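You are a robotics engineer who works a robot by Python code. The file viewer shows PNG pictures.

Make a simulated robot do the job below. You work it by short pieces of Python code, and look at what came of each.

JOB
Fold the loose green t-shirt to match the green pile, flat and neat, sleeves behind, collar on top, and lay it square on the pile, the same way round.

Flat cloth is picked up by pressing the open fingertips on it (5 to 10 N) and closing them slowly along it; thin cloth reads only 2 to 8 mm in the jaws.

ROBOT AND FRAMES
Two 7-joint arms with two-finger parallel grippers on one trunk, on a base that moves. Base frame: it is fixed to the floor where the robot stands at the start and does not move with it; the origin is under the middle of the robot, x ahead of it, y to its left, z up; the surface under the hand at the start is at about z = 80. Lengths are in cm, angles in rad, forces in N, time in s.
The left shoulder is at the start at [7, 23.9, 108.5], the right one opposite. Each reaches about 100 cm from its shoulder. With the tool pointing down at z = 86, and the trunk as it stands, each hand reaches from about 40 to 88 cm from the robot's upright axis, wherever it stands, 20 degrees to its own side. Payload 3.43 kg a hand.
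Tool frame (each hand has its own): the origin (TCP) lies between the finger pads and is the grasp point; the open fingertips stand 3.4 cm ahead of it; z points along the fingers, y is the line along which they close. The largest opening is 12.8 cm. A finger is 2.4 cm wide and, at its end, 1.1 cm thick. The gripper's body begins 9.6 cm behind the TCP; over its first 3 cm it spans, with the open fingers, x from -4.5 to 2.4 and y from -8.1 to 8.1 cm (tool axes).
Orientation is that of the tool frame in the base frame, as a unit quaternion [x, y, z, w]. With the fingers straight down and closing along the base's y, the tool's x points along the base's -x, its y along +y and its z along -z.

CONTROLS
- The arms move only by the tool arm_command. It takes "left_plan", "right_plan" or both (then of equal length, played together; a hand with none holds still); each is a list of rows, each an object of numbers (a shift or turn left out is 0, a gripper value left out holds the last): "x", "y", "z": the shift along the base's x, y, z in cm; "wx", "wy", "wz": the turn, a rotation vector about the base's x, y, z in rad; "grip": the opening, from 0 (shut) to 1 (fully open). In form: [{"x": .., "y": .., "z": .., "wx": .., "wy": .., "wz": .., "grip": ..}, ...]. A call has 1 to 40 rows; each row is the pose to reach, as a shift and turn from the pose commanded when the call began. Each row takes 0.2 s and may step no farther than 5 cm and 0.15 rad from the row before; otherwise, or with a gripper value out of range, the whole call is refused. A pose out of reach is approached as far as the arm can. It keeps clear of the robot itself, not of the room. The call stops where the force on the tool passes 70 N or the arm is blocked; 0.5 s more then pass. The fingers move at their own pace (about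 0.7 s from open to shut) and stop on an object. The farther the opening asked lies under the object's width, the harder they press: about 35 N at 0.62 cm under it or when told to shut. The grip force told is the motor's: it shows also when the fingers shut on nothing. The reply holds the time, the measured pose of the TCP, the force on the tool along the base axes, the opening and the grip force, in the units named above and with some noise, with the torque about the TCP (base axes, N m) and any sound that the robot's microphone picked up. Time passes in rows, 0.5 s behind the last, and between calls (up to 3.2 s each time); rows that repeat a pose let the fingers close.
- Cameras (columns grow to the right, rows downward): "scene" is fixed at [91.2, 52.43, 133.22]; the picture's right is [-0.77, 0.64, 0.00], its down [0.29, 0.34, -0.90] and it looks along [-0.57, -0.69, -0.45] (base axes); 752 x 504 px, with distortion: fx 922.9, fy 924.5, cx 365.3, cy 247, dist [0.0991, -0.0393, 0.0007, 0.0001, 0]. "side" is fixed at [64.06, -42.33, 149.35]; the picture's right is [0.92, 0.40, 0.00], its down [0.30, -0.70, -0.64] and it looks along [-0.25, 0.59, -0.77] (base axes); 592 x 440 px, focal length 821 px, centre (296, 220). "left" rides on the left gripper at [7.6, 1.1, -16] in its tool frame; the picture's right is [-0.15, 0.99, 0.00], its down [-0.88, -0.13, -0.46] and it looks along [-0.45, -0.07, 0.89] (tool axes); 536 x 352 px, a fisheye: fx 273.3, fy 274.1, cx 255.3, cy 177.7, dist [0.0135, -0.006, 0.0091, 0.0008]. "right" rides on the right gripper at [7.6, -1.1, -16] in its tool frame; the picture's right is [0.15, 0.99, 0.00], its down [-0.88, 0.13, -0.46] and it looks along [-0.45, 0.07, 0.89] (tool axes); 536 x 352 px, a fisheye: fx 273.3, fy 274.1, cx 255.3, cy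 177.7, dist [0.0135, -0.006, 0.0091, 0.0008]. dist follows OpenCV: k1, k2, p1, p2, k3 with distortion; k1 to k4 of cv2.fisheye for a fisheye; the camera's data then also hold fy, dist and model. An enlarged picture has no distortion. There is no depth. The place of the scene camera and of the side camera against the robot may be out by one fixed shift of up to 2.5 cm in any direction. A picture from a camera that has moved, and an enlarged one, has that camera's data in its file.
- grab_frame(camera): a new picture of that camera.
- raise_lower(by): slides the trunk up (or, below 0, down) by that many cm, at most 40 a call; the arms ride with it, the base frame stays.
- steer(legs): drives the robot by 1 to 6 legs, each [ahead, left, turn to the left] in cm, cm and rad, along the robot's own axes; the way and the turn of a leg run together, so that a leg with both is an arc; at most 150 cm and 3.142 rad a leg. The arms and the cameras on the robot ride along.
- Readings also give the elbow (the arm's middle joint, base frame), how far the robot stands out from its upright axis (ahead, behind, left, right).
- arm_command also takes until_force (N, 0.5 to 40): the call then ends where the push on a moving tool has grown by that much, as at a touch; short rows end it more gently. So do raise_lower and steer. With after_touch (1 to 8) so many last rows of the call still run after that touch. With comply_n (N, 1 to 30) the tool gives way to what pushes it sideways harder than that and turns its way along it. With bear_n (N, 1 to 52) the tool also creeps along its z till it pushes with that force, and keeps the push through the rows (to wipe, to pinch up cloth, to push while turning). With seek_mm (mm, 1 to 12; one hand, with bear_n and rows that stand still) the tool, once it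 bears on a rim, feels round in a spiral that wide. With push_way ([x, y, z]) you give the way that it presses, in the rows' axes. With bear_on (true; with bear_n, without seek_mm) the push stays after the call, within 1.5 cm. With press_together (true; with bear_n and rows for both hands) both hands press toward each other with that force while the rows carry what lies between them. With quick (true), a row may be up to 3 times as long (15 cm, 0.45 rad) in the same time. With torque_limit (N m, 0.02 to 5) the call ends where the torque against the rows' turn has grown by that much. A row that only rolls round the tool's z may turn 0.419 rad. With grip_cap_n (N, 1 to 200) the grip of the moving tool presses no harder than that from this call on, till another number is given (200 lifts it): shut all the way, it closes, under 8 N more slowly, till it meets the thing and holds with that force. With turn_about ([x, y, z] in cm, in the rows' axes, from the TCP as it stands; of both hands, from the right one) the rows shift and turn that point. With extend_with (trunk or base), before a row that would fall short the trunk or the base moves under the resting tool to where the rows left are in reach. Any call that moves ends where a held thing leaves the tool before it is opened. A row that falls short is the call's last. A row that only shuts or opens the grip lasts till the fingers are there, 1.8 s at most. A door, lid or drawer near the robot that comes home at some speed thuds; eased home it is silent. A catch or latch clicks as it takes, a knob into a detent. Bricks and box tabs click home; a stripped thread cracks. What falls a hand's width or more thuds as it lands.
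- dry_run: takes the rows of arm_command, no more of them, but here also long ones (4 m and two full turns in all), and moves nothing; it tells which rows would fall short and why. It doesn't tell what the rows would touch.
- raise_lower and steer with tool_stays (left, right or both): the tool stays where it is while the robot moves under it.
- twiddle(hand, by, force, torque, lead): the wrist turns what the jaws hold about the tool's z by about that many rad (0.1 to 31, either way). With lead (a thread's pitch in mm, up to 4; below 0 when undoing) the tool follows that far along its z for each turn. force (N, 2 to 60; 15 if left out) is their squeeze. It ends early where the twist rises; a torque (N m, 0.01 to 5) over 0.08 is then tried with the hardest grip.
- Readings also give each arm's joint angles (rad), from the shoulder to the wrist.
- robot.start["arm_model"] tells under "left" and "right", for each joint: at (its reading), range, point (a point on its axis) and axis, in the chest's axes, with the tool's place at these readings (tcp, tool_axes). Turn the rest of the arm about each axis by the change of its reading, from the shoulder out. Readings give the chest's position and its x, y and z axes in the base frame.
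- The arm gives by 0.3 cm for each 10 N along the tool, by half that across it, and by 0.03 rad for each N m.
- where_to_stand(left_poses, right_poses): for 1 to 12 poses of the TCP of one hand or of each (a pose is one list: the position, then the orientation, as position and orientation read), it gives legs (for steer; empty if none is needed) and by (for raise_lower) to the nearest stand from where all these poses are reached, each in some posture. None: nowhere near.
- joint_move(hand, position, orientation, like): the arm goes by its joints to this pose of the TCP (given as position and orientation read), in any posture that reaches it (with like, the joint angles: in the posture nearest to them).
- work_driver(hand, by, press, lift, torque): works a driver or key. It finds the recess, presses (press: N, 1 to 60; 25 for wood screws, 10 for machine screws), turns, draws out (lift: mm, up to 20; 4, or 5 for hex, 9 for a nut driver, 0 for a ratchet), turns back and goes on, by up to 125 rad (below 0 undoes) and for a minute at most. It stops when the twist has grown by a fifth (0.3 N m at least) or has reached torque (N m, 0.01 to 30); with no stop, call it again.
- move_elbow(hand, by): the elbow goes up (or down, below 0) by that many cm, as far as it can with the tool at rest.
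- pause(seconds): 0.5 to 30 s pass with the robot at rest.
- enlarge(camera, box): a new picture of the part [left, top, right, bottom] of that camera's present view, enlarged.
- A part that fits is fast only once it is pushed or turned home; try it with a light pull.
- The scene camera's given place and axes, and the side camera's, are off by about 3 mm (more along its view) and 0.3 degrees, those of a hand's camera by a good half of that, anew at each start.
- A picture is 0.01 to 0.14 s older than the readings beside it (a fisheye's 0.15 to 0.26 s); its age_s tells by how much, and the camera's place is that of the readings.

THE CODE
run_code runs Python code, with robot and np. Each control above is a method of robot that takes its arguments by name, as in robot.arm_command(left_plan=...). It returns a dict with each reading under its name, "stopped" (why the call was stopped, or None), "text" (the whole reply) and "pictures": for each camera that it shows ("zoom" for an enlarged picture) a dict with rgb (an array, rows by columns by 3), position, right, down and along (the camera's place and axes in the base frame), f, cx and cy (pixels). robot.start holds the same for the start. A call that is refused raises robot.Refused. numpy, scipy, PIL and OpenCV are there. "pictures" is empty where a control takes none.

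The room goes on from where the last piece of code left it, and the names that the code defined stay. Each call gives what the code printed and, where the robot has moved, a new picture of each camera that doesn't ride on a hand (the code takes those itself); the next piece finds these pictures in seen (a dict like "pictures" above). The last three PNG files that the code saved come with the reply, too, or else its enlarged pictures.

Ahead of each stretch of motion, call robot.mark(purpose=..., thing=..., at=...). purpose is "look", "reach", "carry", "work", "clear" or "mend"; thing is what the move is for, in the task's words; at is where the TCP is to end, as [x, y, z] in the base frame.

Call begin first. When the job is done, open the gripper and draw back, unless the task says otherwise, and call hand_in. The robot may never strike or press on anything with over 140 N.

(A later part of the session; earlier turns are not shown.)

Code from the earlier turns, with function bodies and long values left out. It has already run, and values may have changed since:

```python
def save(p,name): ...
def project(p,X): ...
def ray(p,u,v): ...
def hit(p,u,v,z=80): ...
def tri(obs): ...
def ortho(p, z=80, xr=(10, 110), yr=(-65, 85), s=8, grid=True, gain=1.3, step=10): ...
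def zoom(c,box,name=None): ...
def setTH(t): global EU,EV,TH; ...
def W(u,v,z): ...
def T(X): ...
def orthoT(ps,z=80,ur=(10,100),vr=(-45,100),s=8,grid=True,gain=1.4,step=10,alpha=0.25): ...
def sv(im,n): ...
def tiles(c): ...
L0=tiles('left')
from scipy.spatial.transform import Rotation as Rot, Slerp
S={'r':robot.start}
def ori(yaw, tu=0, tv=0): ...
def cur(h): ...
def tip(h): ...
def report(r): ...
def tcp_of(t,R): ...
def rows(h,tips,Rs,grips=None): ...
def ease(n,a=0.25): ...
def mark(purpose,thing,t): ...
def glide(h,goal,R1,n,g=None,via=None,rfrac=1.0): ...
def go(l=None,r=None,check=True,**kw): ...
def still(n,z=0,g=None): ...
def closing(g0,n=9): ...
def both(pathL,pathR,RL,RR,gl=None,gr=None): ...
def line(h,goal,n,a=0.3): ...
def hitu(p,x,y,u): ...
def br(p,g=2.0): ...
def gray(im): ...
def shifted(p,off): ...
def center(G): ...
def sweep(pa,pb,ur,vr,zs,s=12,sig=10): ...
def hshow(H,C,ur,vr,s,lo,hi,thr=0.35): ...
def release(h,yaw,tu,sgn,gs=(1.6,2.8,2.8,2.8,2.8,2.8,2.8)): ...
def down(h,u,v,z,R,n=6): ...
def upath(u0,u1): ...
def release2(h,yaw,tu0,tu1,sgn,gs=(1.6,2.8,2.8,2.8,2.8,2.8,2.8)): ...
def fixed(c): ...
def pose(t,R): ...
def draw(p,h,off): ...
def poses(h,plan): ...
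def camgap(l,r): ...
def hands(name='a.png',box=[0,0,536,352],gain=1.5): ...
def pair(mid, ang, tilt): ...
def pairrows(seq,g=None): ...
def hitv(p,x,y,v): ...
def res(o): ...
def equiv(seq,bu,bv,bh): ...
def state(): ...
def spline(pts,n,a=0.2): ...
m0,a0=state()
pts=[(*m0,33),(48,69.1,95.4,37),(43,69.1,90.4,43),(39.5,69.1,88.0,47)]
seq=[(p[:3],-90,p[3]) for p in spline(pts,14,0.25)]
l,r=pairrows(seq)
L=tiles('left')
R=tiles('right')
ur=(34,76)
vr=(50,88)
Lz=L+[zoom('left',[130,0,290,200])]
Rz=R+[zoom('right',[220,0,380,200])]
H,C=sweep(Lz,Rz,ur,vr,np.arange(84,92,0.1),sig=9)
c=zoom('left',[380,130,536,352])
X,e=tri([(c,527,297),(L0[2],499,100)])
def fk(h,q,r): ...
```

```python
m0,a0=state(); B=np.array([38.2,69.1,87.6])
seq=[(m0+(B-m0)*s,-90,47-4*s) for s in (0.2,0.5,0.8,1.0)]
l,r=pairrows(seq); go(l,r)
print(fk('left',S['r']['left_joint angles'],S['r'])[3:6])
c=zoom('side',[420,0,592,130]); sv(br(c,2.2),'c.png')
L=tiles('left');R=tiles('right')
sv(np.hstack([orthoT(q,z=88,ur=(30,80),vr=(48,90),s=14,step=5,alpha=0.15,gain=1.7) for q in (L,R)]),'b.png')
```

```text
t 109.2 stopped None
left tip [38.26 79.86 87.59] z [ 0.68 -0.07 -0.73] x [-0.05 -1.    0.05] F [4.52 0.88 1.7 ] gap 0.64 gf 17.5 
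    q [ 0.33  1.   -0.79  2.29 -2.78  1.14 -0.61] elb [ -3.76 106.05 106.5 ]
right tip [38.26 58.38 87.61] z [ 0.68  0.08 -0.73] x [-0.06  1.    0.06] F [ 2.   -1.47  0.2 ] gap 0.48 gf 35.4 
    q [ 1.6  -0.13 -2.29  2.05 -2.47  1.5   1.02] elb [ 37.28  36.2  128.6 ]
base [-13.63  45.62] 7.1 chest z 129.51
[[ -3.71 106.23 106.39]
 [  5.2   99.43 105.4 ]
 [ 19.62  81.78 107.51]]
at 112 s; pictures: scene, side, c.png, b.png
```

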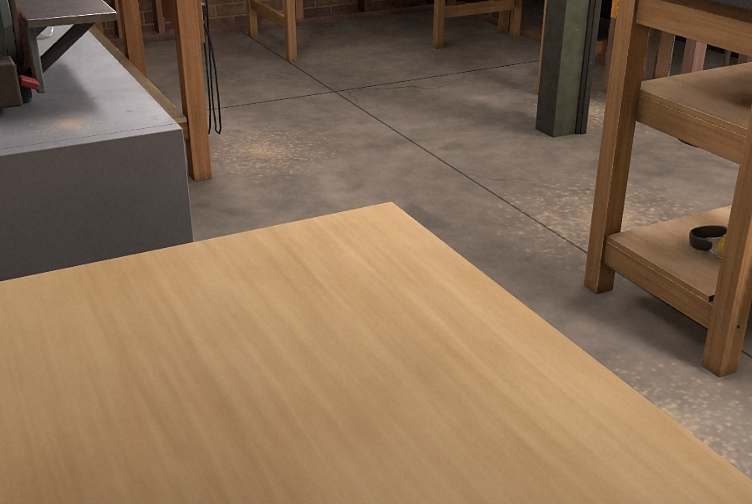

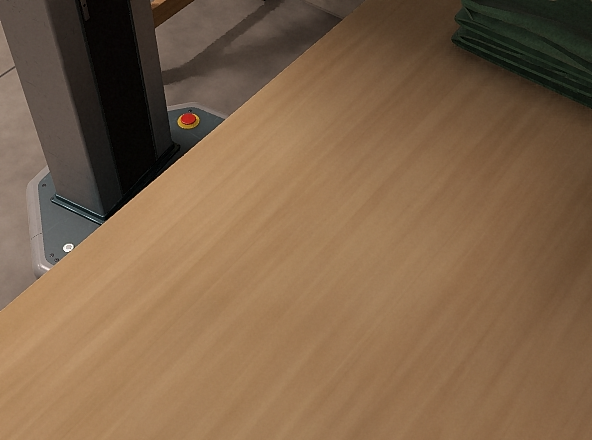

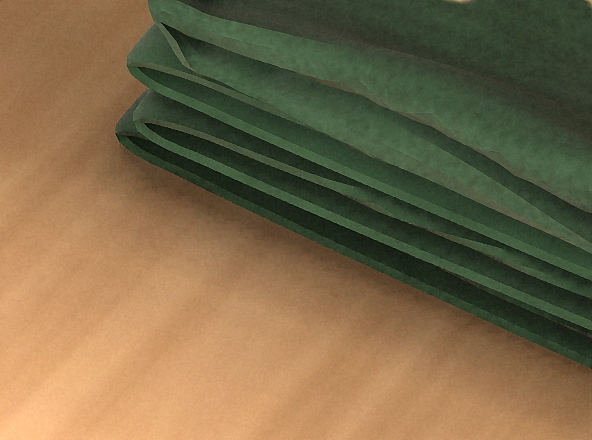

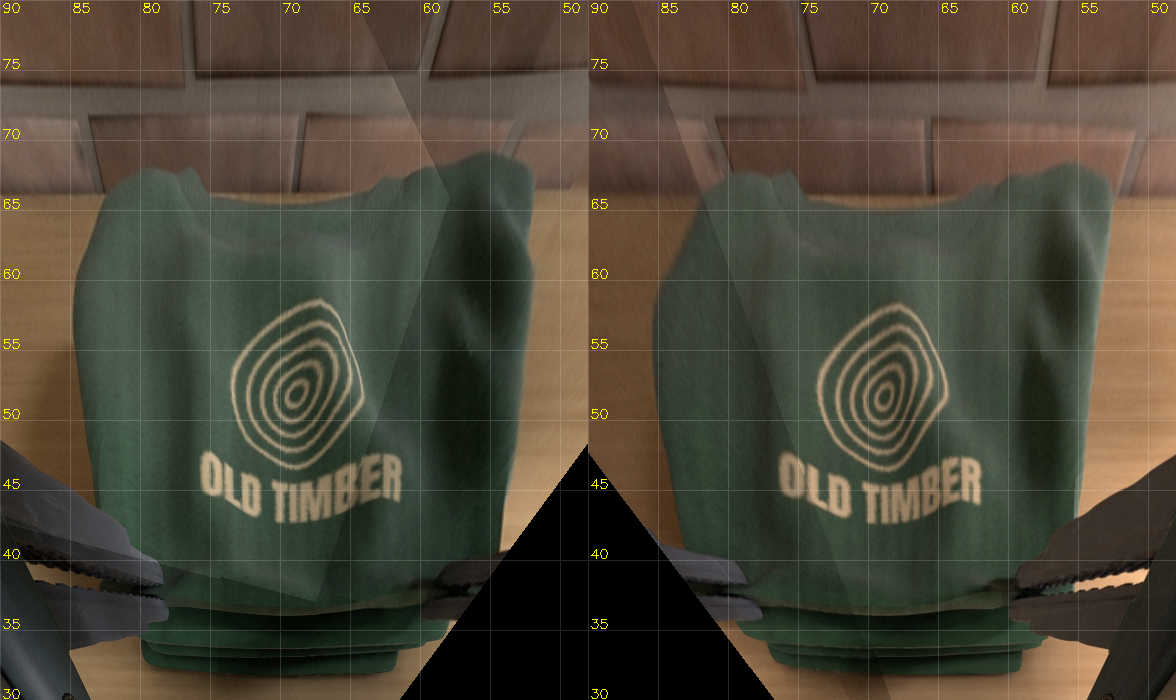

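```python
m0,a0=state()
mark('clear','folded t-shirt on the pile',(34,80,100))
d=[(0,0,43),(-0.3,0.05,43),(-1.0,0.3,42),(-2.2,0.8,40),(-3.5,1.6,37),(-4.5,3.0,33),(-5.0,5,28),(-5.0,7.5,22),(-4.8,10,16),(-4.5,12,11),(-4.3,13,8)]
seq=[(m0+np.array([a,0,b]),-90,t) for a,b,t in d]
l,r=pairrows(seq,g=[1.8,3.0]+[3.0]*9); 
res=go(l,r)
if res:
    print(fk('left',S['r']['left_joint angles'],S['r'])[3:6])
    c=zoom('side',[420,0,592,130]); sv(br(c,2.2),'c.png')
    L=tiles('left');R=tiles('right')
    sv(np.hstack([orthoT(q,z=88,ur=(30,80),vr=(48,90),s=14,step=5,alpha=0.15,gain=1.7) for q in (L,R)]),'b.png')
```

```text
t 115.1 stopped None
left tip [ 33.97  79.87 100.68] z [ 0.14 -0.08 -0.99] x [-0.01 -1.    0.08] F [0.22 0.36 0.6 ] gap 3.04 gf 0.0 
    q [ 0.95  0.93 -0.82  2.21 -1.81  1.81 -0.62] elb [  9.63 105.98 115.3 ]
right tip [ 33.95  58.41 100.62] z [ 0.14  0.08 -0.99] x [-0.01  1.    0.08] F [-0.54 -1.16  0.  ] gap 3.0 gf 0.1 
    q [ 1.81  0.14 -1.89  2.01 -1.64  1.2   0.43] elb [ 38.34  25.35 138.7 ]
base [-13.64  45.62] 7.1 chest z 129.39
[[  9.65 106.17 115.17]
 [ 17.98  99.52 118.78]
 [ 29.76  81.94 127.5 ]]
at 115 s; pictures: scene, side, c.png, b.png
```

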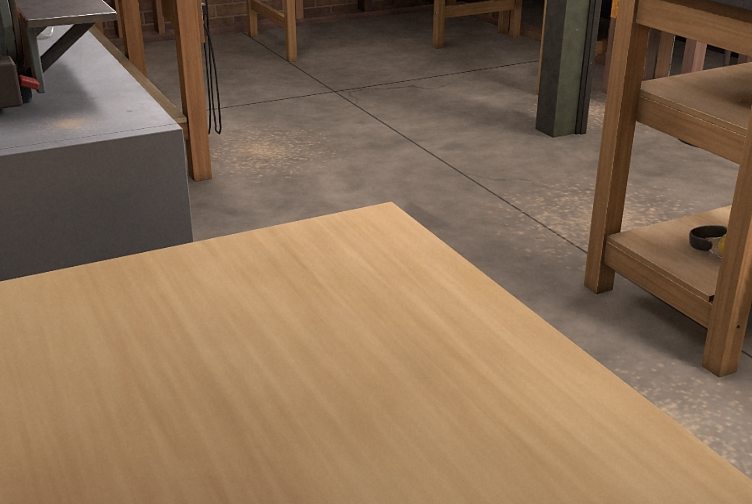

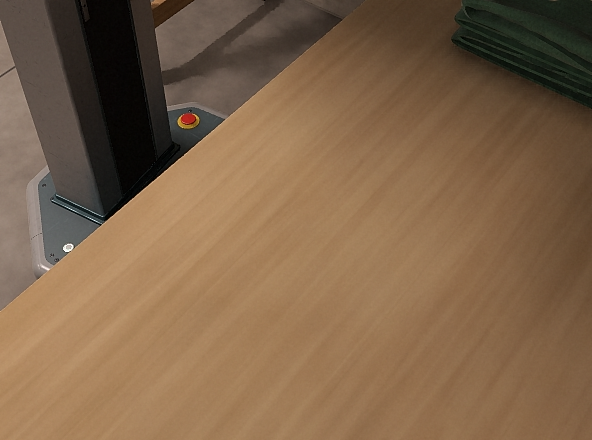

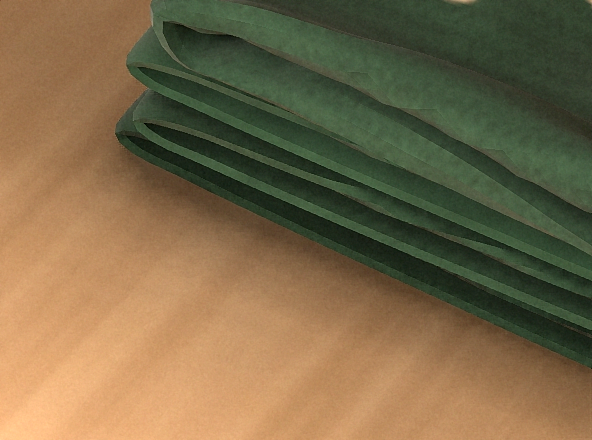

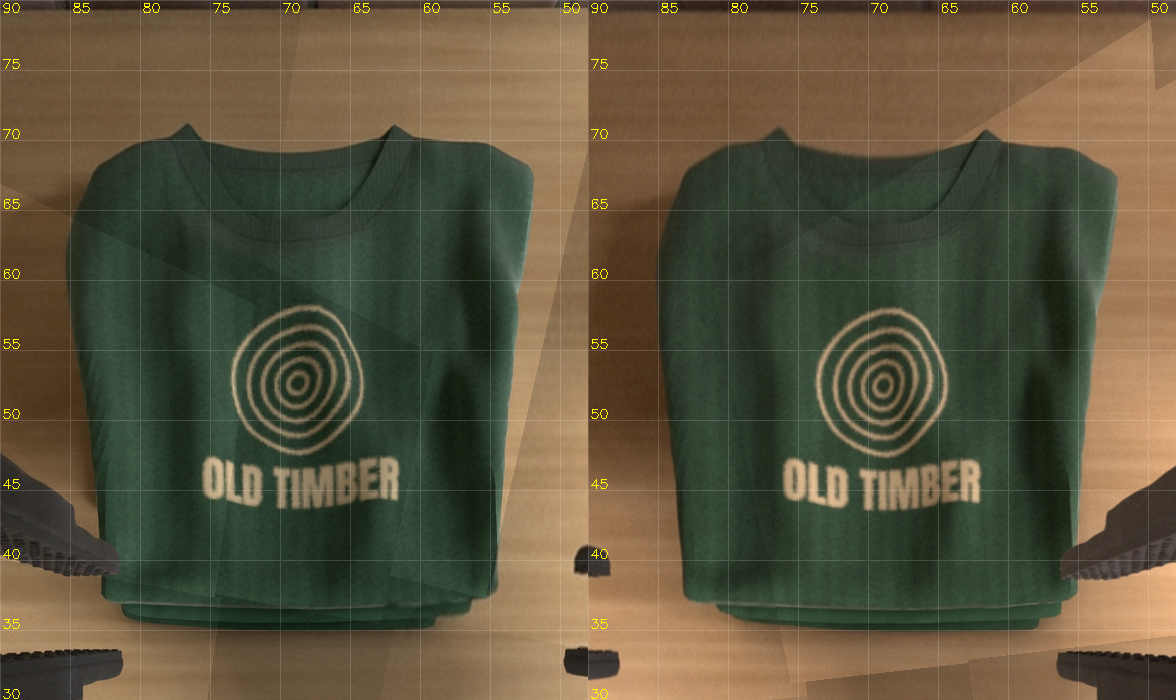

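```python
def boxfor(p,pts,m=8):
    u,v=project(p,np.array([W(*q) for q in pts])); return [int(max(0,u.min()-m)),int(max(0,v.min()-m)),int(min(536,u.max()+m)),int(min(352,v.max()+m))]
def closeups(c,regions,z=88):
    p=fixed(c); out=[]
    for (u0,u1,v0,v1) in regions:
        b=boxfor(p,[(u0,v0,z),(u0,v1,z),(u1,v0,z),(u1,v1,z)],4)
        if b[2]-b[0]>20 and b[3]-b[1]>20: out.append(zoom(c,b))
    return out
regs=[(34,56,50,70),(34,56,68,88),(53,75,50,70),(53,75,68,88)]
Lz=L[:1]+closeups('left',regs); Rz=R[:1]+closeups('right',regs)
ur=(33,75);vr=(49,89)
H,C=sweep(Lz,Rz,ur,vr,np.arange(84,93,0.1),sig=9)
sv(np.hstack([hshow(H,C,ur,vr,12,85,92),orthoT(Lz,z=89,ur=ur,vr=vr,s=12,step=5,gain=2),orthoT(Rz,z=89,ur=ur,vr=vr,s=12,step=5,gain=2)]),'a.png')
for u in (68,65,62,58,54,50,46,42,38):
    rr=int((ur[1]-u)*12); print(u,' '.join('%5.1f'%H[rr,int((vr[1]-v)*12)] if C[rr,int((vr[1]-v)*12)]>0.4 else '  -  ' for v in range(85,52,-2)))
print('  ',' '.join('%5d'%v for v in range(85,52,-2)))
```

```text
68  87.0  87.1  87.4  87.9  88.0  88.0  90.0  90.4  90.6  84.5  87.3  87.3  87.9  91.2   -    90.3  89.6
65  86.7  92.9  88.3  88.1  88.3  88.4  91.1  92.5  87.8  84.5  87.2  87.7  88.4  88.5  88.9  91.1  89.0
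62  87.3  88.1  88.3  88.5  88.8  88.9  89.0  92.9  85.0   -    88.1  88.2  92.4  88.8  89.3  89.6  89.2
58  88.1  88.7  88.6  88.6  88.9  88.9  87.8  87.6  87.0  89.9  85.5  88.5  88.8  89.1  89.5  90.3  89.6
54  89.1  89.4  89.0  88.8  89.2  88.5  88.3  88.0  88.1  90.0  89.4  89.1  89.2  89.6  89.9  90.2  90.0
50   -    89.7  90.0  92.5  89.1  88.9  88.8  88.8  88.6  88.7  89.1  89.1  89.3  89.2  90.3  90.2  89.9
46   -    89.7  90.1  88.9  89.5  89.6  89.0  88.6  88.3  88.5  89.2  89.7  89.5  89.7  90.6  90.4  90.0
42   -    89.9  90.0  89.0  89.2  89.6  89.3  88.4  88.3  88.4  89.0  89.6  89.5  89.5  91.2  90.8   -  
38   -    89.4  84.1  85.7  89.5  89.7  89.5  89.2  88.9  89.0  84.2  84.1  89.7  85.0  84.0   -     -  
      85    83    81    79    77    75    73    71    69    67    65    63    61    59    57    55    53
at 115 s; pictures: a.png
```

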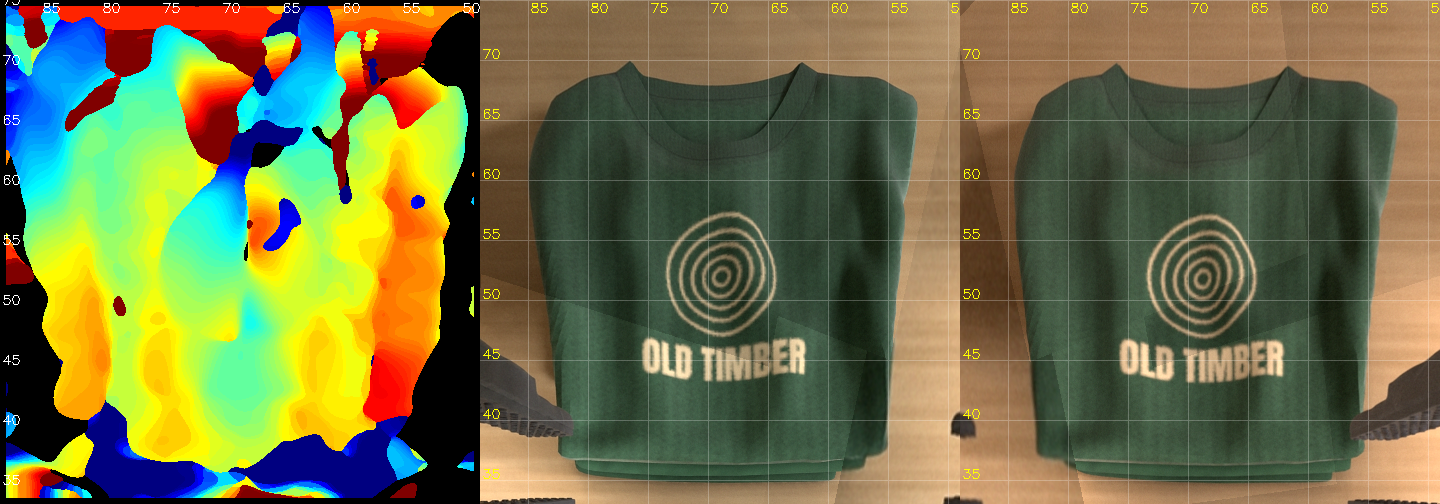

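```python
RLs=ori(90,tv=6); RRs=ori(-90,tv=-6)
l=glide('left',(59,89.0,93),RLs,14,g=7,via=(50,87,101))
r=glide('right',(61.5,50.0,93),RRs,14,g=6.5,via=(51,52,101))
l2=l+rows('left',[(59,89,86),(59,83.3,86)],[RLs]*2); r2=r+rows('right',[(61.5,50,86),(61.5,54.9,86)],[RRs]*2)
go(l2,r2,check='only')
```

```text
DRY: every row is in reach
at 115 s; pictures: scene, side
```

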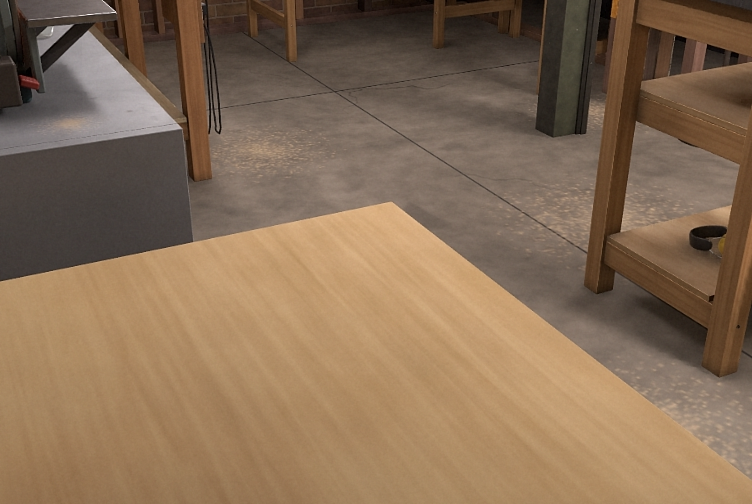

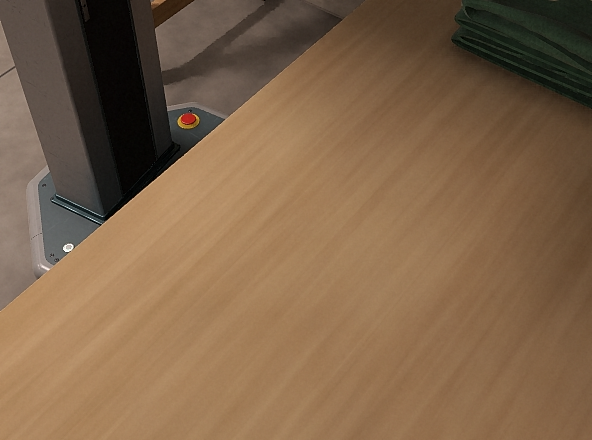

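```python
mark('reach','folded t-shirt, its two side edges at the shoulders',(59,88.5,86))
go(l,r)
def survey(tag=''):
    global Lz,Rz,H,C
    Lz=tiles('left');Rz=tiles('right')
    ur=(33,75);vr=(49,89)
    H,C=sweep(Lz,Rz,ur,vr,np.arange(84,93,0.1),sig=9)
    sv(np.hstack([hshow(H,C,ur,vr,12,85,92),orthoT(Lz,z=88.5,ur=ur,vr=vr,s=12,step=5,gain=2),orthoT(Rz,z=88.5,ur=ur,vr=vr,s=12,step=5,gain=2)]),'a.png')
    sv(np.hstack([br(Lz[0],1.7),br(Rz[0],1.7)]),'b.png')
    for u in (68,65,62,58,54,50,46,42,38):
        rr=int((ur[1]-u)*12); print(u,' '.join('%5.1f'%H[rr,int((vr[1]-v)*12)] if C[rr,int((vr[1]-v)*12)]>0.4 else '  -  ' for v in range(85,52,-2)))
    print('  ',' '.join('%5d'%v for v in range(85,52,-2)))
    print(T(Lz[0]['position']),T(Rz[0]['position']))
survey()
```

```text
t 118.4 stopped None
left tip [59.03 89.02 92.89] z [ 0.   -0.11 -0.99] x [-0.   -0.99  0.11] F [-0.23 -0.77  0.9 ] gap 7.04 gf 0.1 
    q [ 1.24  0.52 -1.03  0.89 -1.92  1.64 -1.42] elb [ 24.72  93.66 118.5 ]
right tip [61.55 49.94 92.97] z [ 0.    0.1  -0.99] x [-0.    0.99  0.1 ] F [-0.21  0.46  0.6 ] gap 6.48 gf 0.1 
    q [ 1.56  0.22 -1.85  1.07 -1.39  1.23 -0.63] elb [ 39.35  21.99 128.1 ]
base [-13.64  45.62] 7.1 chest z 129.45
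68   -     -     -    87.8  87.6  85.0   -    87.1  87.2  87.2  87.3  87.3  87.7   -     -     -     -  
65   -     -    86.8  85.6  87.9  87.6   -    87.6  87.5  87.4  87.4  87.6  87.9   -     -     -     -  
62   -     -     -    84.9   -     -    88.1  88.5  88.7  88.6  88.0  87.8  88.1  88.1   -     -     -  
58   -     -     -     -     -     -    88.1  88.2  88.7  88.8  88.6  88.0   -    86.6   -     -     -  
54   -     -     -     -     -    88.1  86.8  87.8  87.9  88.8  86.5  88.2  88.3   -     -     -     -  
50   -     -    84.1  85.3   -    87.9  87.8  87.7  87.6  88.8  88.9   -    87.3   -     -     -     -  
46   -     -     -     -     -    89.1  88.3  87.7  87.5  87.7  88.6  88.9   -     -     -     -     -  
42   -     -     -     -     -     -    88.6  84.1  86.4  87.8  87.5  88.5  84.1   -     -     -     -  
38   -     -     -     -     -    84.8  87.6  87.3  87.2  87.6  87.3   -     -     -     -     -     -  
      85    83    81    79    77    75    73    71    69    67    65    63    61    59    57    55    53
[ 57.79  83.55 113.02] [ 60.29  55.54 113.01]
at 118 s; pictures: scene, side, a.png, b.png
```

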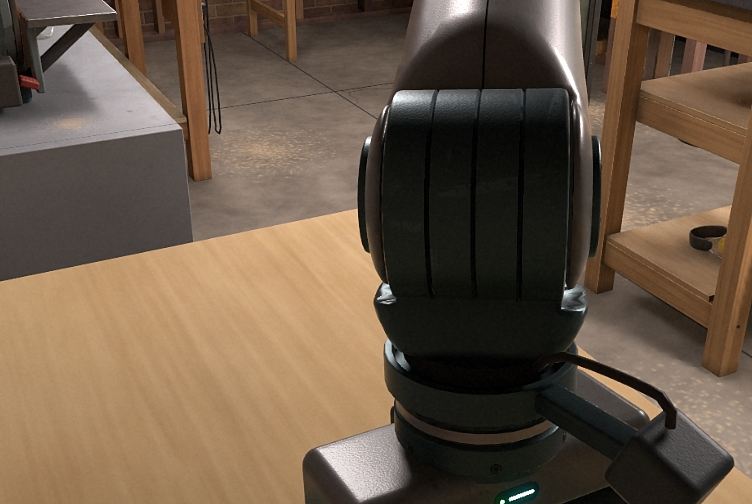

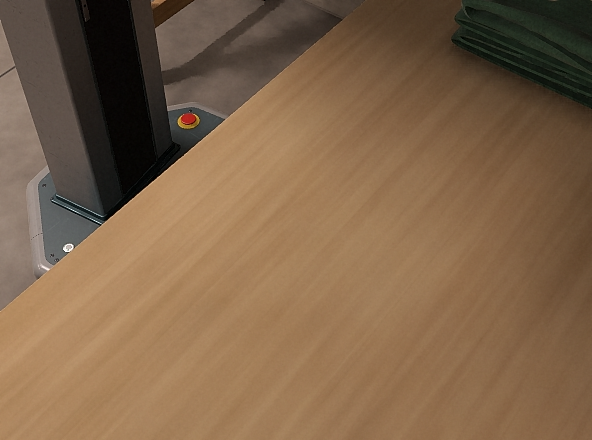

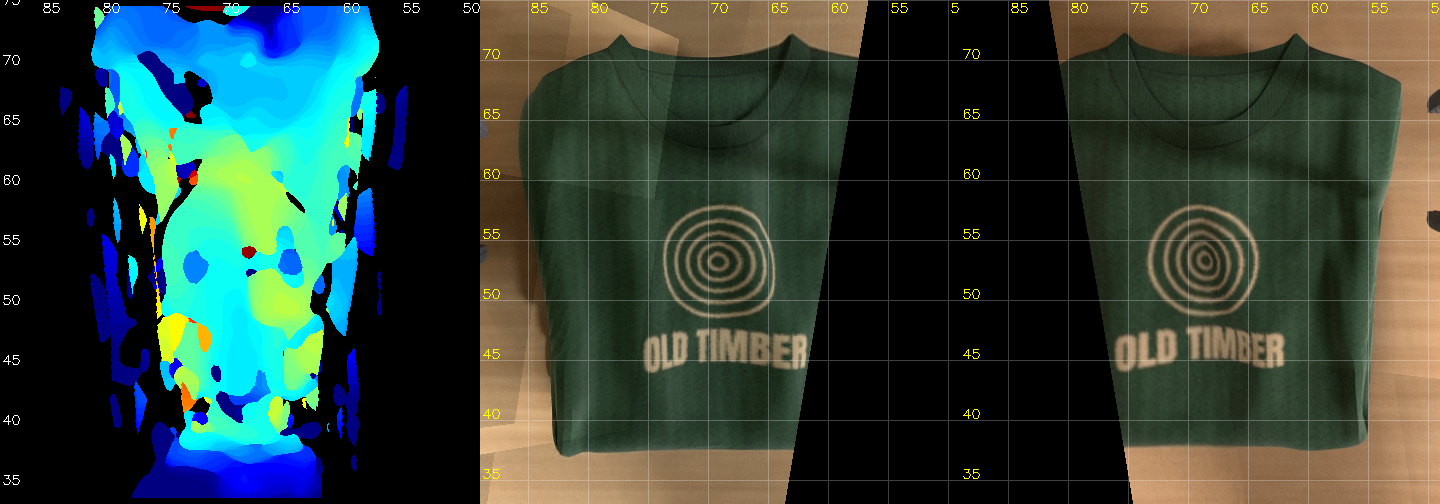

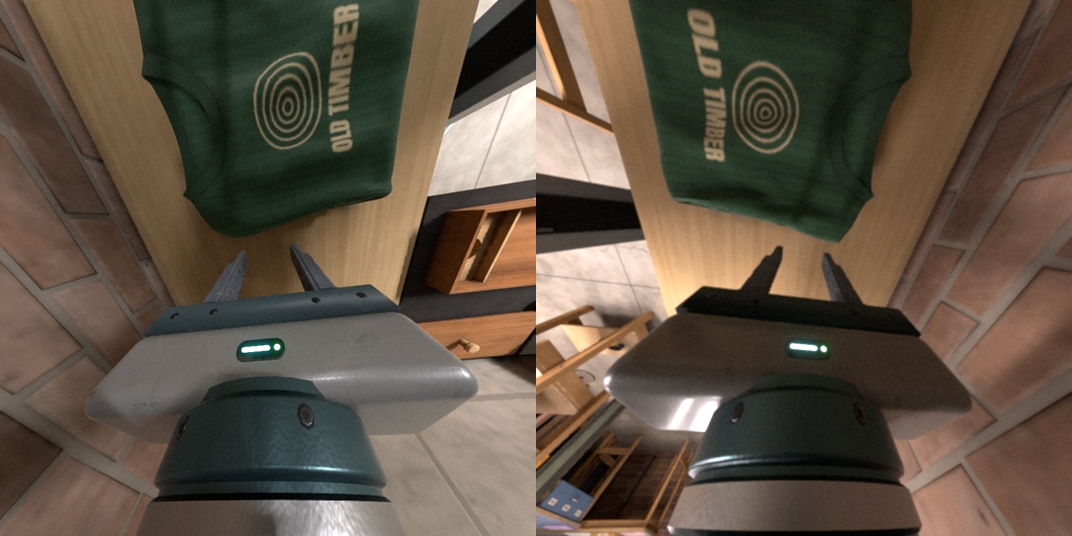

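```python
mark('work','folded t-shirt, square its sides with the pile',(59.5,83.4,86))
pl=spline([tip('left'),(59.5,88.6,88),(59.5,87.6,86.1),(59.5,85.5,86.0),(59.5,83.4,86.1)],14,0.2)
pr=spline([tip('right'),(61.5,49.8,88),(61.5,50.6,86.1),(61.5,52.7,86.0),(61.5,54.8,86.1)],14,0.2)
l,r=both(list(pl),list(pr),RLs,RRs)
go(l,r)
survey()
a,b=hands('c.png',[120,30,420,260],gain=2)
```

```text
t 121.8 stopped None
left tip [59.57 83.49 86.46] z [ 0.   -0.09 -1.  ] x [ 0.01 -1.    0.09] F [-1.66  3.92  6.3 ] gap 7.04 gf 0.0 
    q [ 1.17  0.44 -1.07  0.88 -1.96  1.54 -1.34] elb [ 25.49  90.45 115.2 ]
right tip [61.54 54.79 86.27] z [ 0.    0.1  -0.99] x [0.   0.99 0.1 ] F [-1.99 -2.43  3.4 ] gap 6.48 gf 0.0 
    q [ 1.45  0.06 -1.87  0.84 -1.38  1.18 -0.69] elb [ 38.59  28.6  123.3 ]
base [-13.64  45.63] 7.1 chest z 129.37
68   -     -    85.8   -     -    84.9  87.3  87.1  88.5  87.4  87.5  87.5  87.8   -     -     -     -  
65   -     -    84.0   -     -    87.8  87.3   -    87.6  87.7  87.6  87.7   -     -     -     -     -  
62   -     -     -     -     -     -    88.0   -    88.8  88.7  88.1  88.0   -     -     -     -     -  
58   -     -     -     -     -    87.7  88.0  88.3  88.5  88.8  88.6  88.1   -     -     -     -     -  
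54   -     -     -     -     -     -    87.8  87.8  87.9  88.9  87.5  88.2  87.3   -     -     -     -  
50   -     -     -     -     -     -    87.7  87.6  87.2  89.0  89.1   -    86.8   -     -     -     -  
46   -     -     -     -     -    88.3  88.2  87.7  87.5  92.4  87.5  88.2   -     -     -     -     -  
42   -     -     -     -     -     -    89.4  87.8  86.4  86.6  87.4   -     -     -     -     -     -  
38   -     -     -     -     -     -     -     -    84.7  84.9   -     -     -     -     -     -     -  
      85    83    81    79    77    75    73    71    69    67    65    63    61    59    57    55    53
[ 58.33  77.71 106.49] [ 60.4   60.37 106.33]
at 123 s; pictures: scene, side, a.png, b.png, c.png
```

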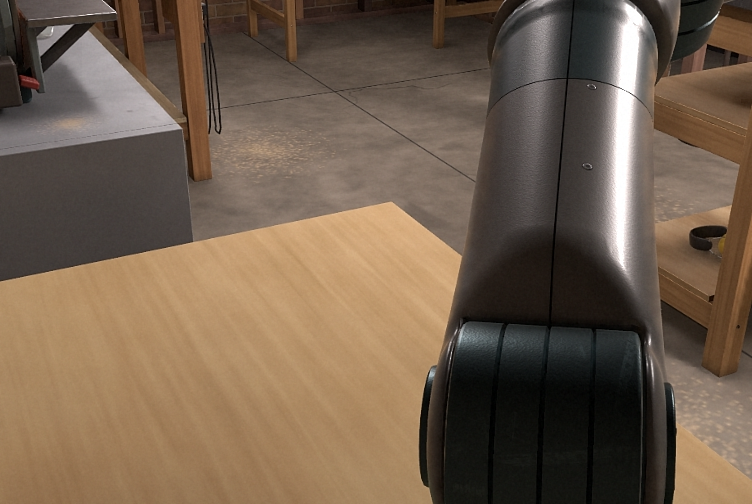

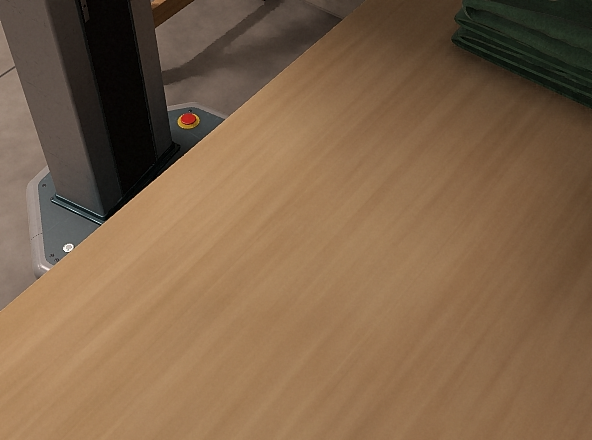

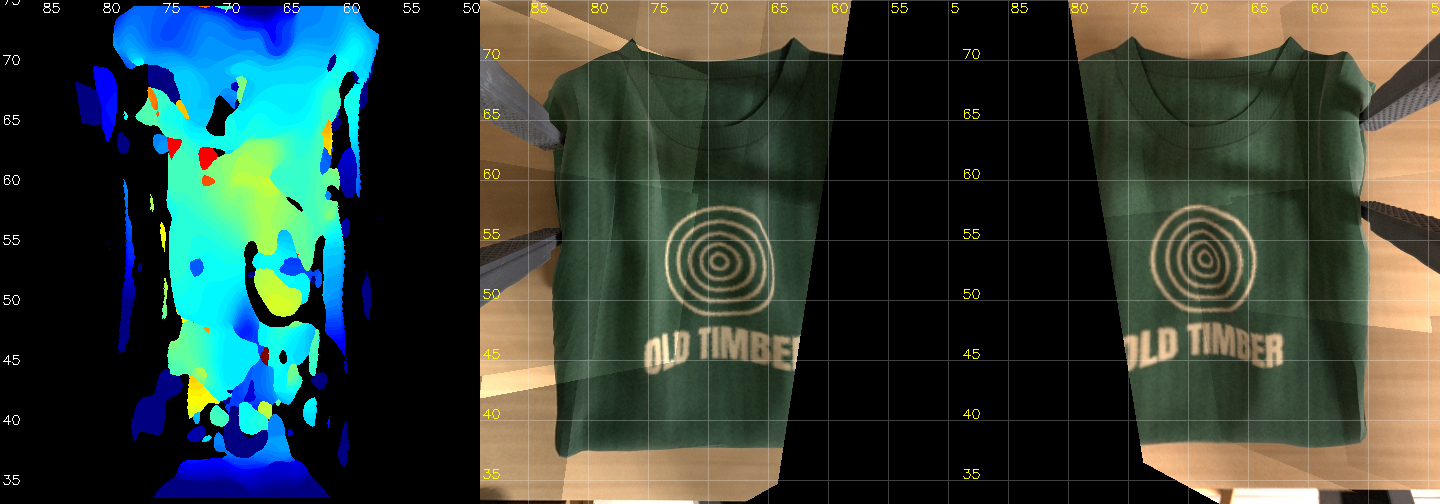

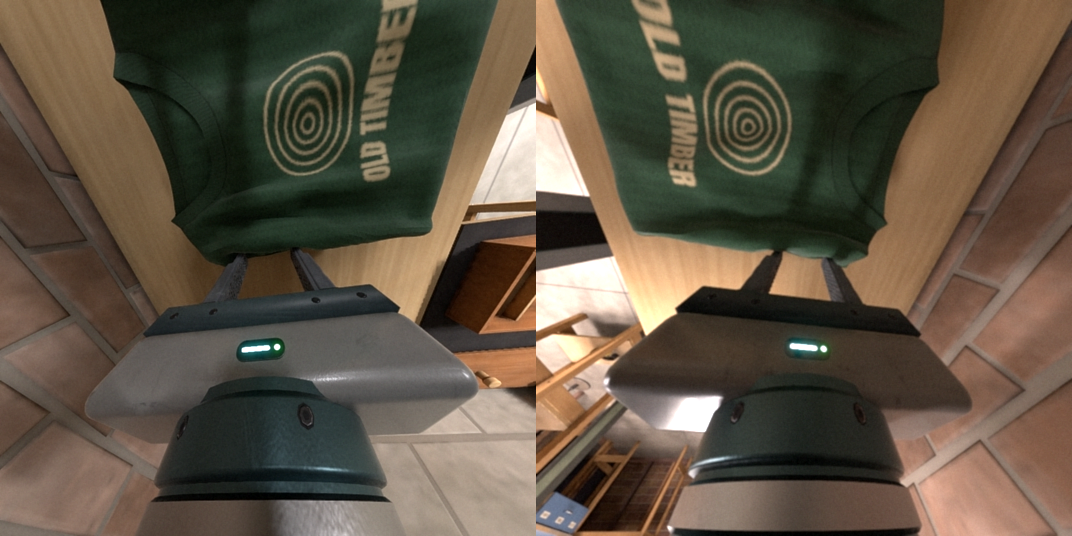

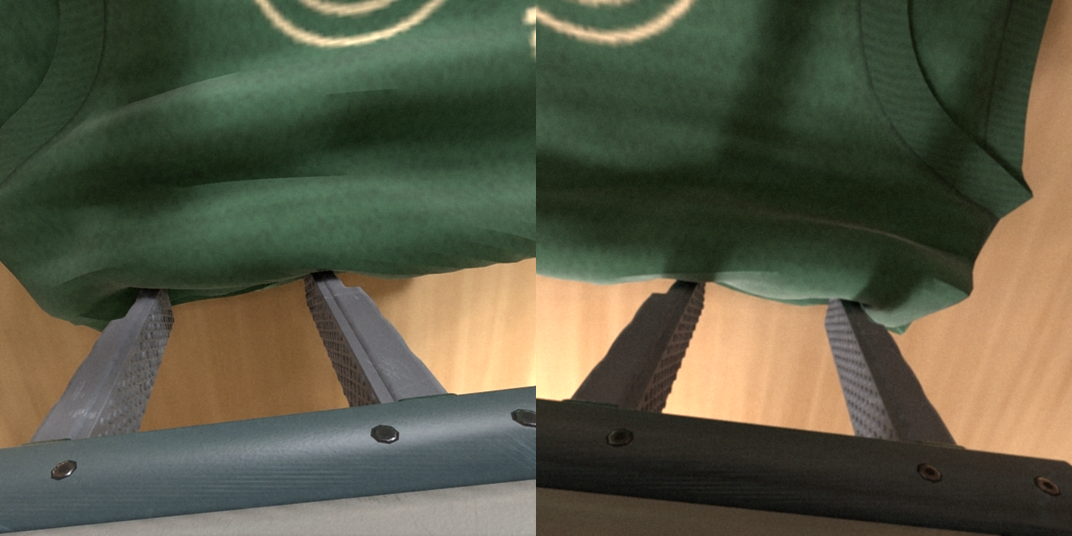

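```python
mark('clear','folded t-shirt on the pile',(59.5,88.5,93))
tL=tip('left');tR=tip('right')
d=[(0,0.5),(0.1,1.0),(0.7,1.5),(1.7,2.2),(3,3.5),(4.2,5.2),(4.8,6.5)]
l,r=both([tL+np.array([0,a,b]) for a,b in d],[tR+np.array([0,-a,b]) for a,b in d],RLs,RRs)
go(l,r)
survey()
c=zoom('side',[420,0,592,130]); sv(br(c,2.2),'c.png')
```

```text
t 124.8 stopped None
left tip [59.57 88.16 92.64] z [-0.01 -0.11 -0.99] x [-0.01 -0.99  0.11] F [-0.85 -0.31  0.1 ] gap 7.04 gf 0.1 
    q [ 1.25  0.5  -1.06  0.86 -1.9   1.63 -1.43] elb [ 25.32  92.88 118.8 ]
right tip [61.53 50.05 92.6 ] z [-0.    0.11 -0.99] x [0.   0.99 0.11] F [-0.22  0.05  0.2 ] gap 6.48 gf 0.1 
    q [ 1.56  0.21 -1.85  1.05 -1.37  1.23 -0.64] elb [ 39.38  22.31 127.9 ]
base [-13.63  45.62] 7.1 chest z 129.36
68   -     -     -     -    88.0  85.3  87.3  87.3  87.3  87.4  87.4  87.4  87.7  84.2   -     -     -  
65   -    84.4  86.4  88.6  88.3   -     -    87.4  87.7  87.7  87.5  87.6  88.0   -    84.5   -     -  
62   -     -    86.1  88.2   -    88.5  88.4  88.4  88.7  88.7  88.0  87.8  88.2   -     -     -     -  
58   -     -     -     -     -    89.0  88.1  88.3  88.7  88.9  88.8  86.9   -     -     -     -     -  
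54   -     -    84.6  86.7   -    88.1  87.9  87.8  87.9  88.9  86.5  88.3  87.0  84.3   -     -     -  
50   -     -     -    85.8   -     -    87.8  87.7  87.6  88.9  89.0  88.8   -    84.7   -     -     -  
46   -     -     -     -     -    89.2  88.3  87.7  87.5  87.7  87.7  88.9   -     -     -     -     -  
42   -     -     -     -     -     -    90.5  87.8  85.8  86.7  87.5  89.1   -     -     -     -     -  
38   -     -     -     -     -     -    87.5  87.3  87.3  86.8  87.4   -     -     -     -     -     -  
      85    83    81    79    77    75    73    71    69    67    65    63    61    59    57    55    53
[ 58.4   82.77 112.8 ] [ 60.42  55.59 112.67]
at 125 s; pictures: scene, side, a.png, b.png, c.png
```

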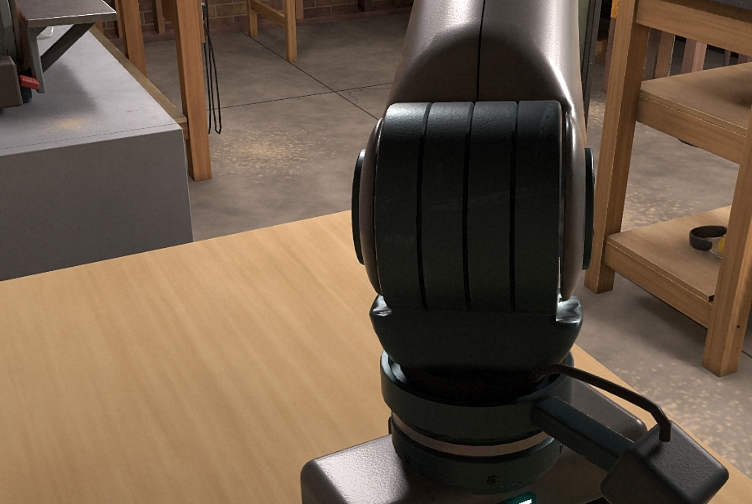

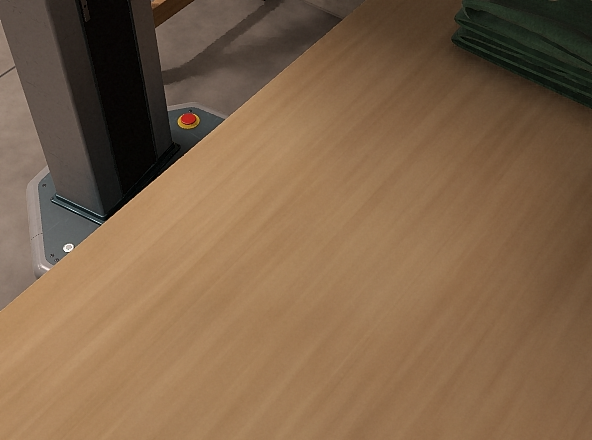

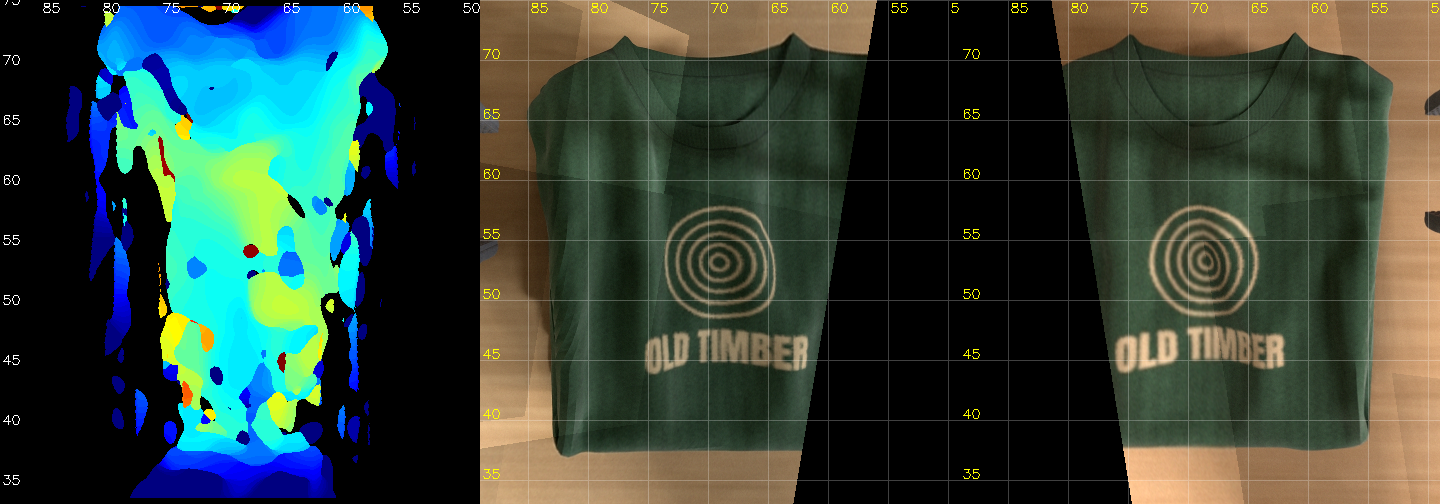

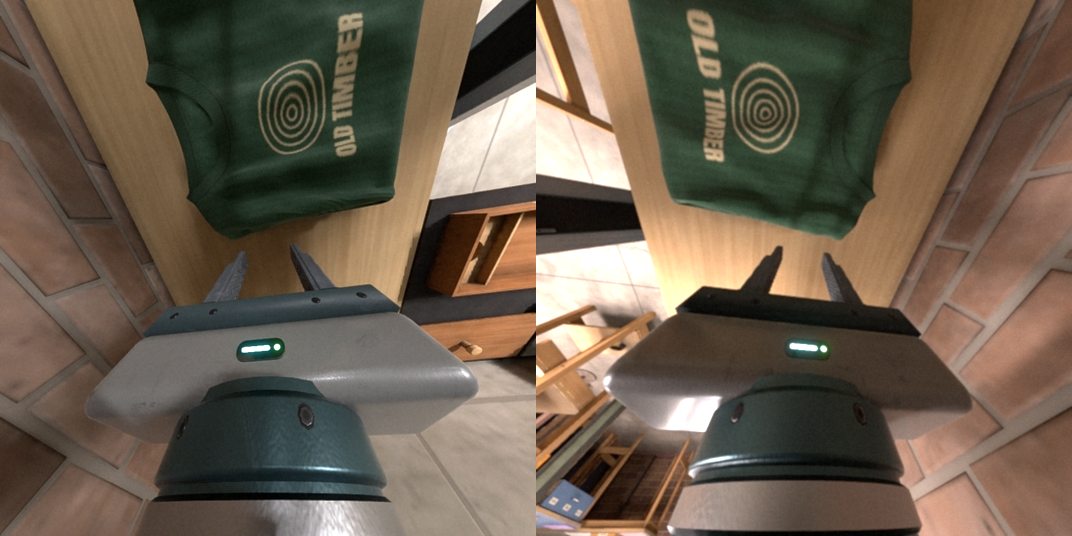

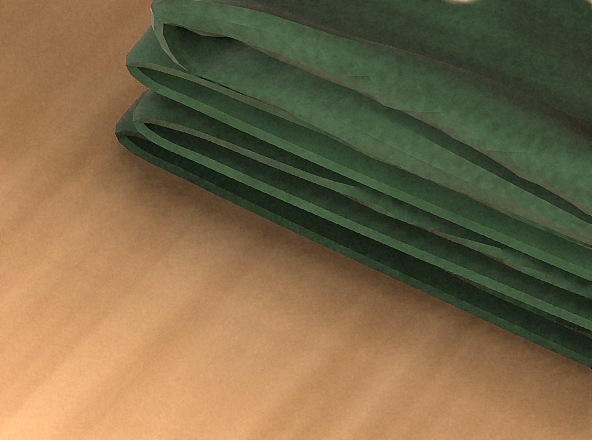

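```python
a=closeups('left',[(50,73,76,88)],z=87.5)[0]; b=closeups('right',[(50,73,50,62)],z=88)[0]
sv(np.hstack([br(a,2.6),br(b,2.6)]),'a.png')
sv(np.hstack([orthoT(a,z=87.5,ur=(48,74),vr=(74,88),s=30,step=2,gain=2.6,alpha=0.12),orthoT(b,z=88,ur=(48,74),vr=(50,64),s=30,step=2,gain=2.6,alpha=0.12)]),'b.png')
```

```text
at 125 s; pictures: a.png, b.png
```

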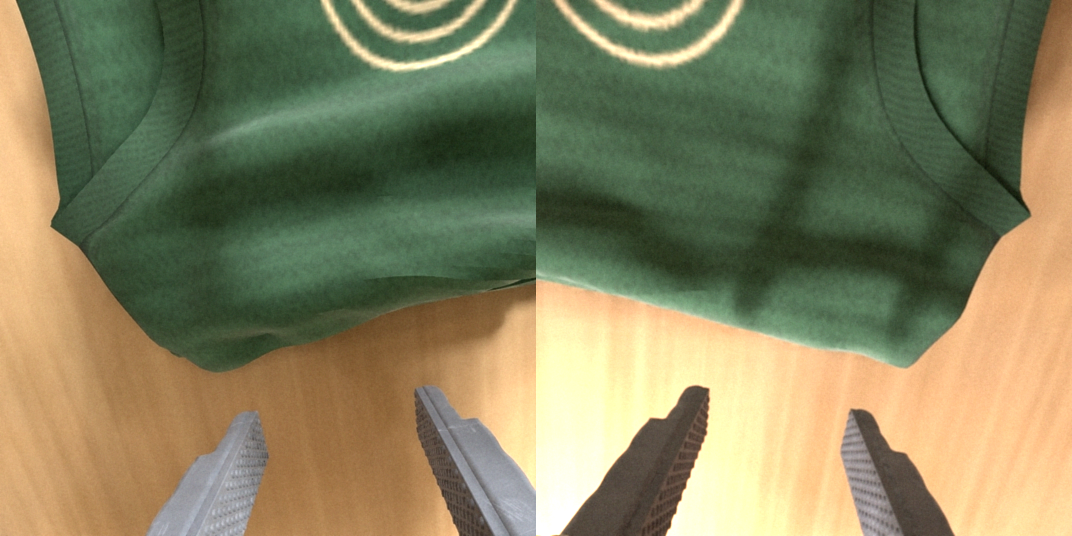

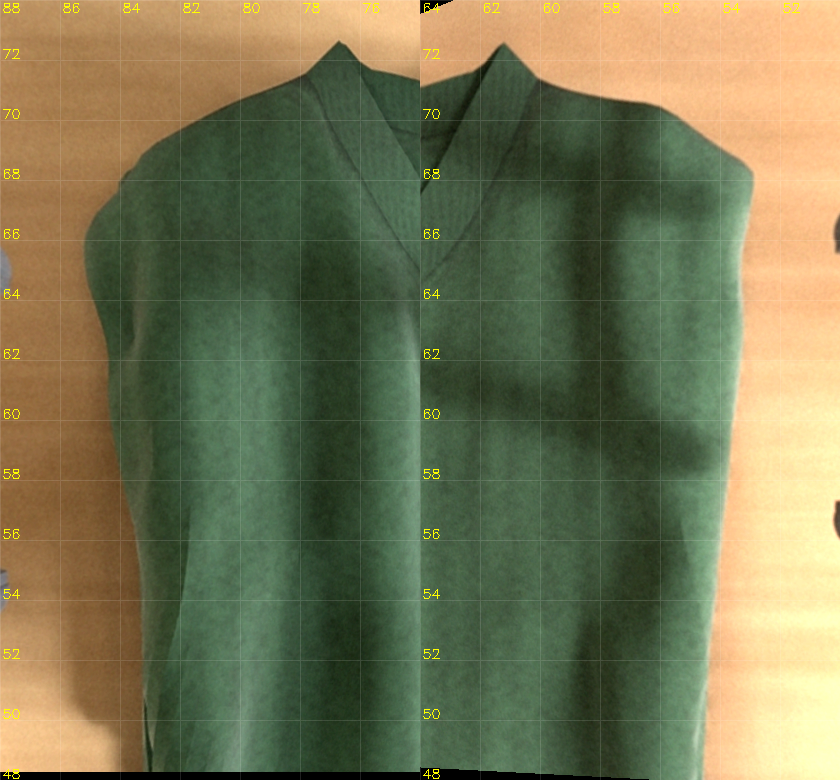

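```python
mark('work','folded t-shirt, push the shoulder tips in',(64.2,81.9,87.2))
RL2=ori(90,tv=11); RR2=ori(-90,tv=-11)
n=16
pl=spline([tip('left'),(63.5,88.3,87.5),(64.2,87.2,85.4),(64.2,85.4,85.7),(64.2,84.1,86.8),(64.2,81.9,87.2)],n,0.2)
pr=spline([tip('right'),(63.3,50.0,88.8),(63.9,50.9,87.0),(63.9,53,86.9),(63.9,54.5,87.0),(63.9,56.3,87.2)],n,0.2)
k=np.clip(ease(n,0.2)*2.5,0,1)
l,r=both(list(pl),list(pr),[ori(90,tv=6+5*s) for s in k],[ori(-90,tv=-6-5*s) for s in k],[4.0]*n,[5.4]*n)
go(l,r)
a,b=hands('c.png',[120,0,420,260],gain=2)
```

```text
DRY: left hand would fall short: row 6, 7, 8, 9, 10, 11, 12, 13, 14, 15, 16 (row 6: the arm is stretched; short by 0.3 cm and 0.0 rad; the last pose is in reach with the trunk moved by -5.0 cm; with extend_with the robot looks for a place from which the rows are in reach)
at 125 s; pictures: scene, side, c.png
```

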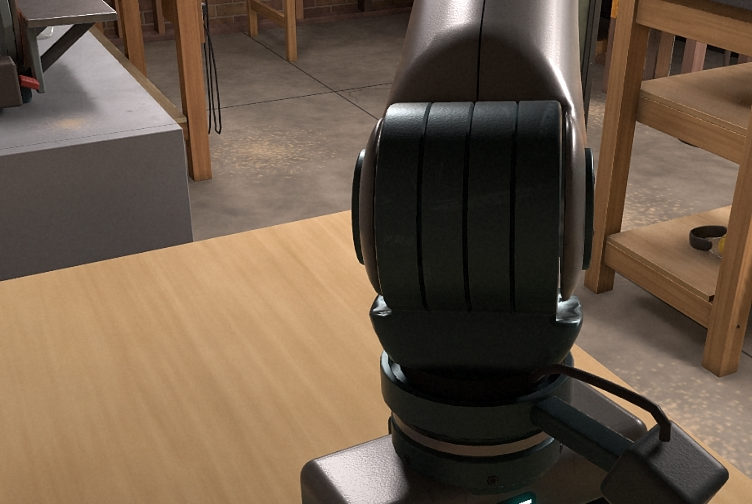

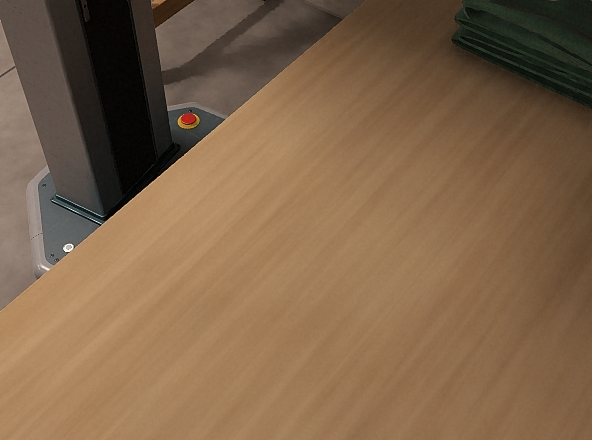

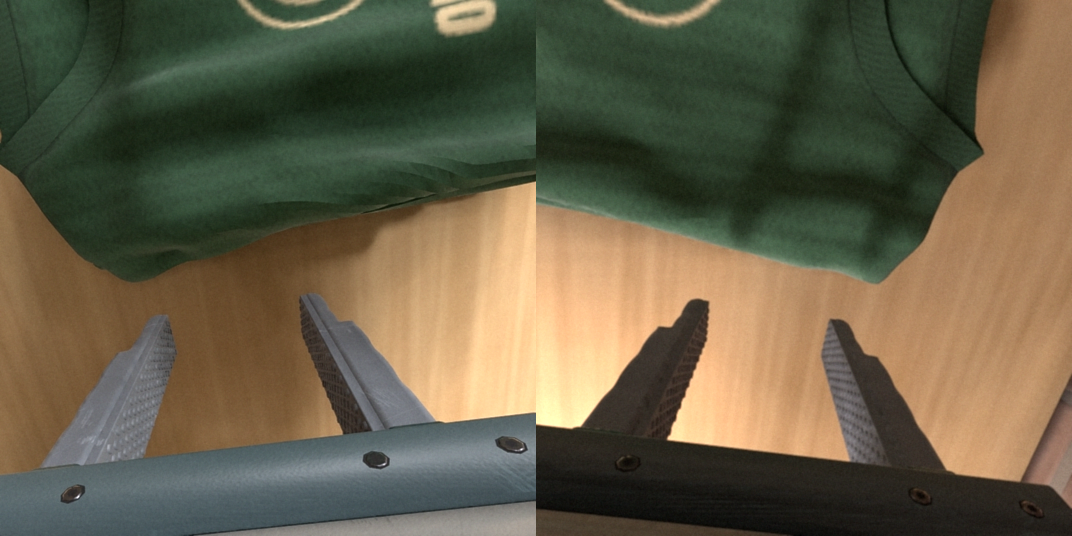

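```python
pl=spline([tip('left'),(63.5,88.3,87.5),(64.2,87.2,85.3),(64.2,85.4,85.6),(64.2,84.1,86.9),(64.2,81.9,87.3)],n,0.2)
RL2=ori(90,tv=11,tu=-7)
l,r=both(list(pl),list(pr),[ori(90,tv=6+5*s,tu=-7*s) for s in k],[ori(-90,tv=-6-5*s) for s in k],[4.0]*n,[5.4]*n)
go(l,r)
a,b=hands('c.png',[120,0,420,260],gain=2)
```

```text
t 129.3 stopped None
left tip [64.1  81.85 87.29] z [ 0.12 -0.18 -0.98] x [-0.01 -0.98  0.18] F [-0.19  0.78  1.1 ] gap 4.04 gf 0.0 
    q [ 1.18  0.39 -1.02  0.77 -1.93  1.42 -1.44] elb [ 26.59  88.86 115.7 ]
right tip [63.81 56.29 87.26] z [ 0.    0.19 -0.98] x [-0.    0.98  0.19] F [ 0.21 -0.88  0.  ] gap 5.4 gf 0.0 
    q [ 1.43  0.04 -1.8   0.72 -1.35  1.17 -0.81] elb [ 38.35  29.57 122.6 ]
base [-13.63  45.62] 7.1 chest z 129.42
at 130 s; pictures: scene, side, c.png
```

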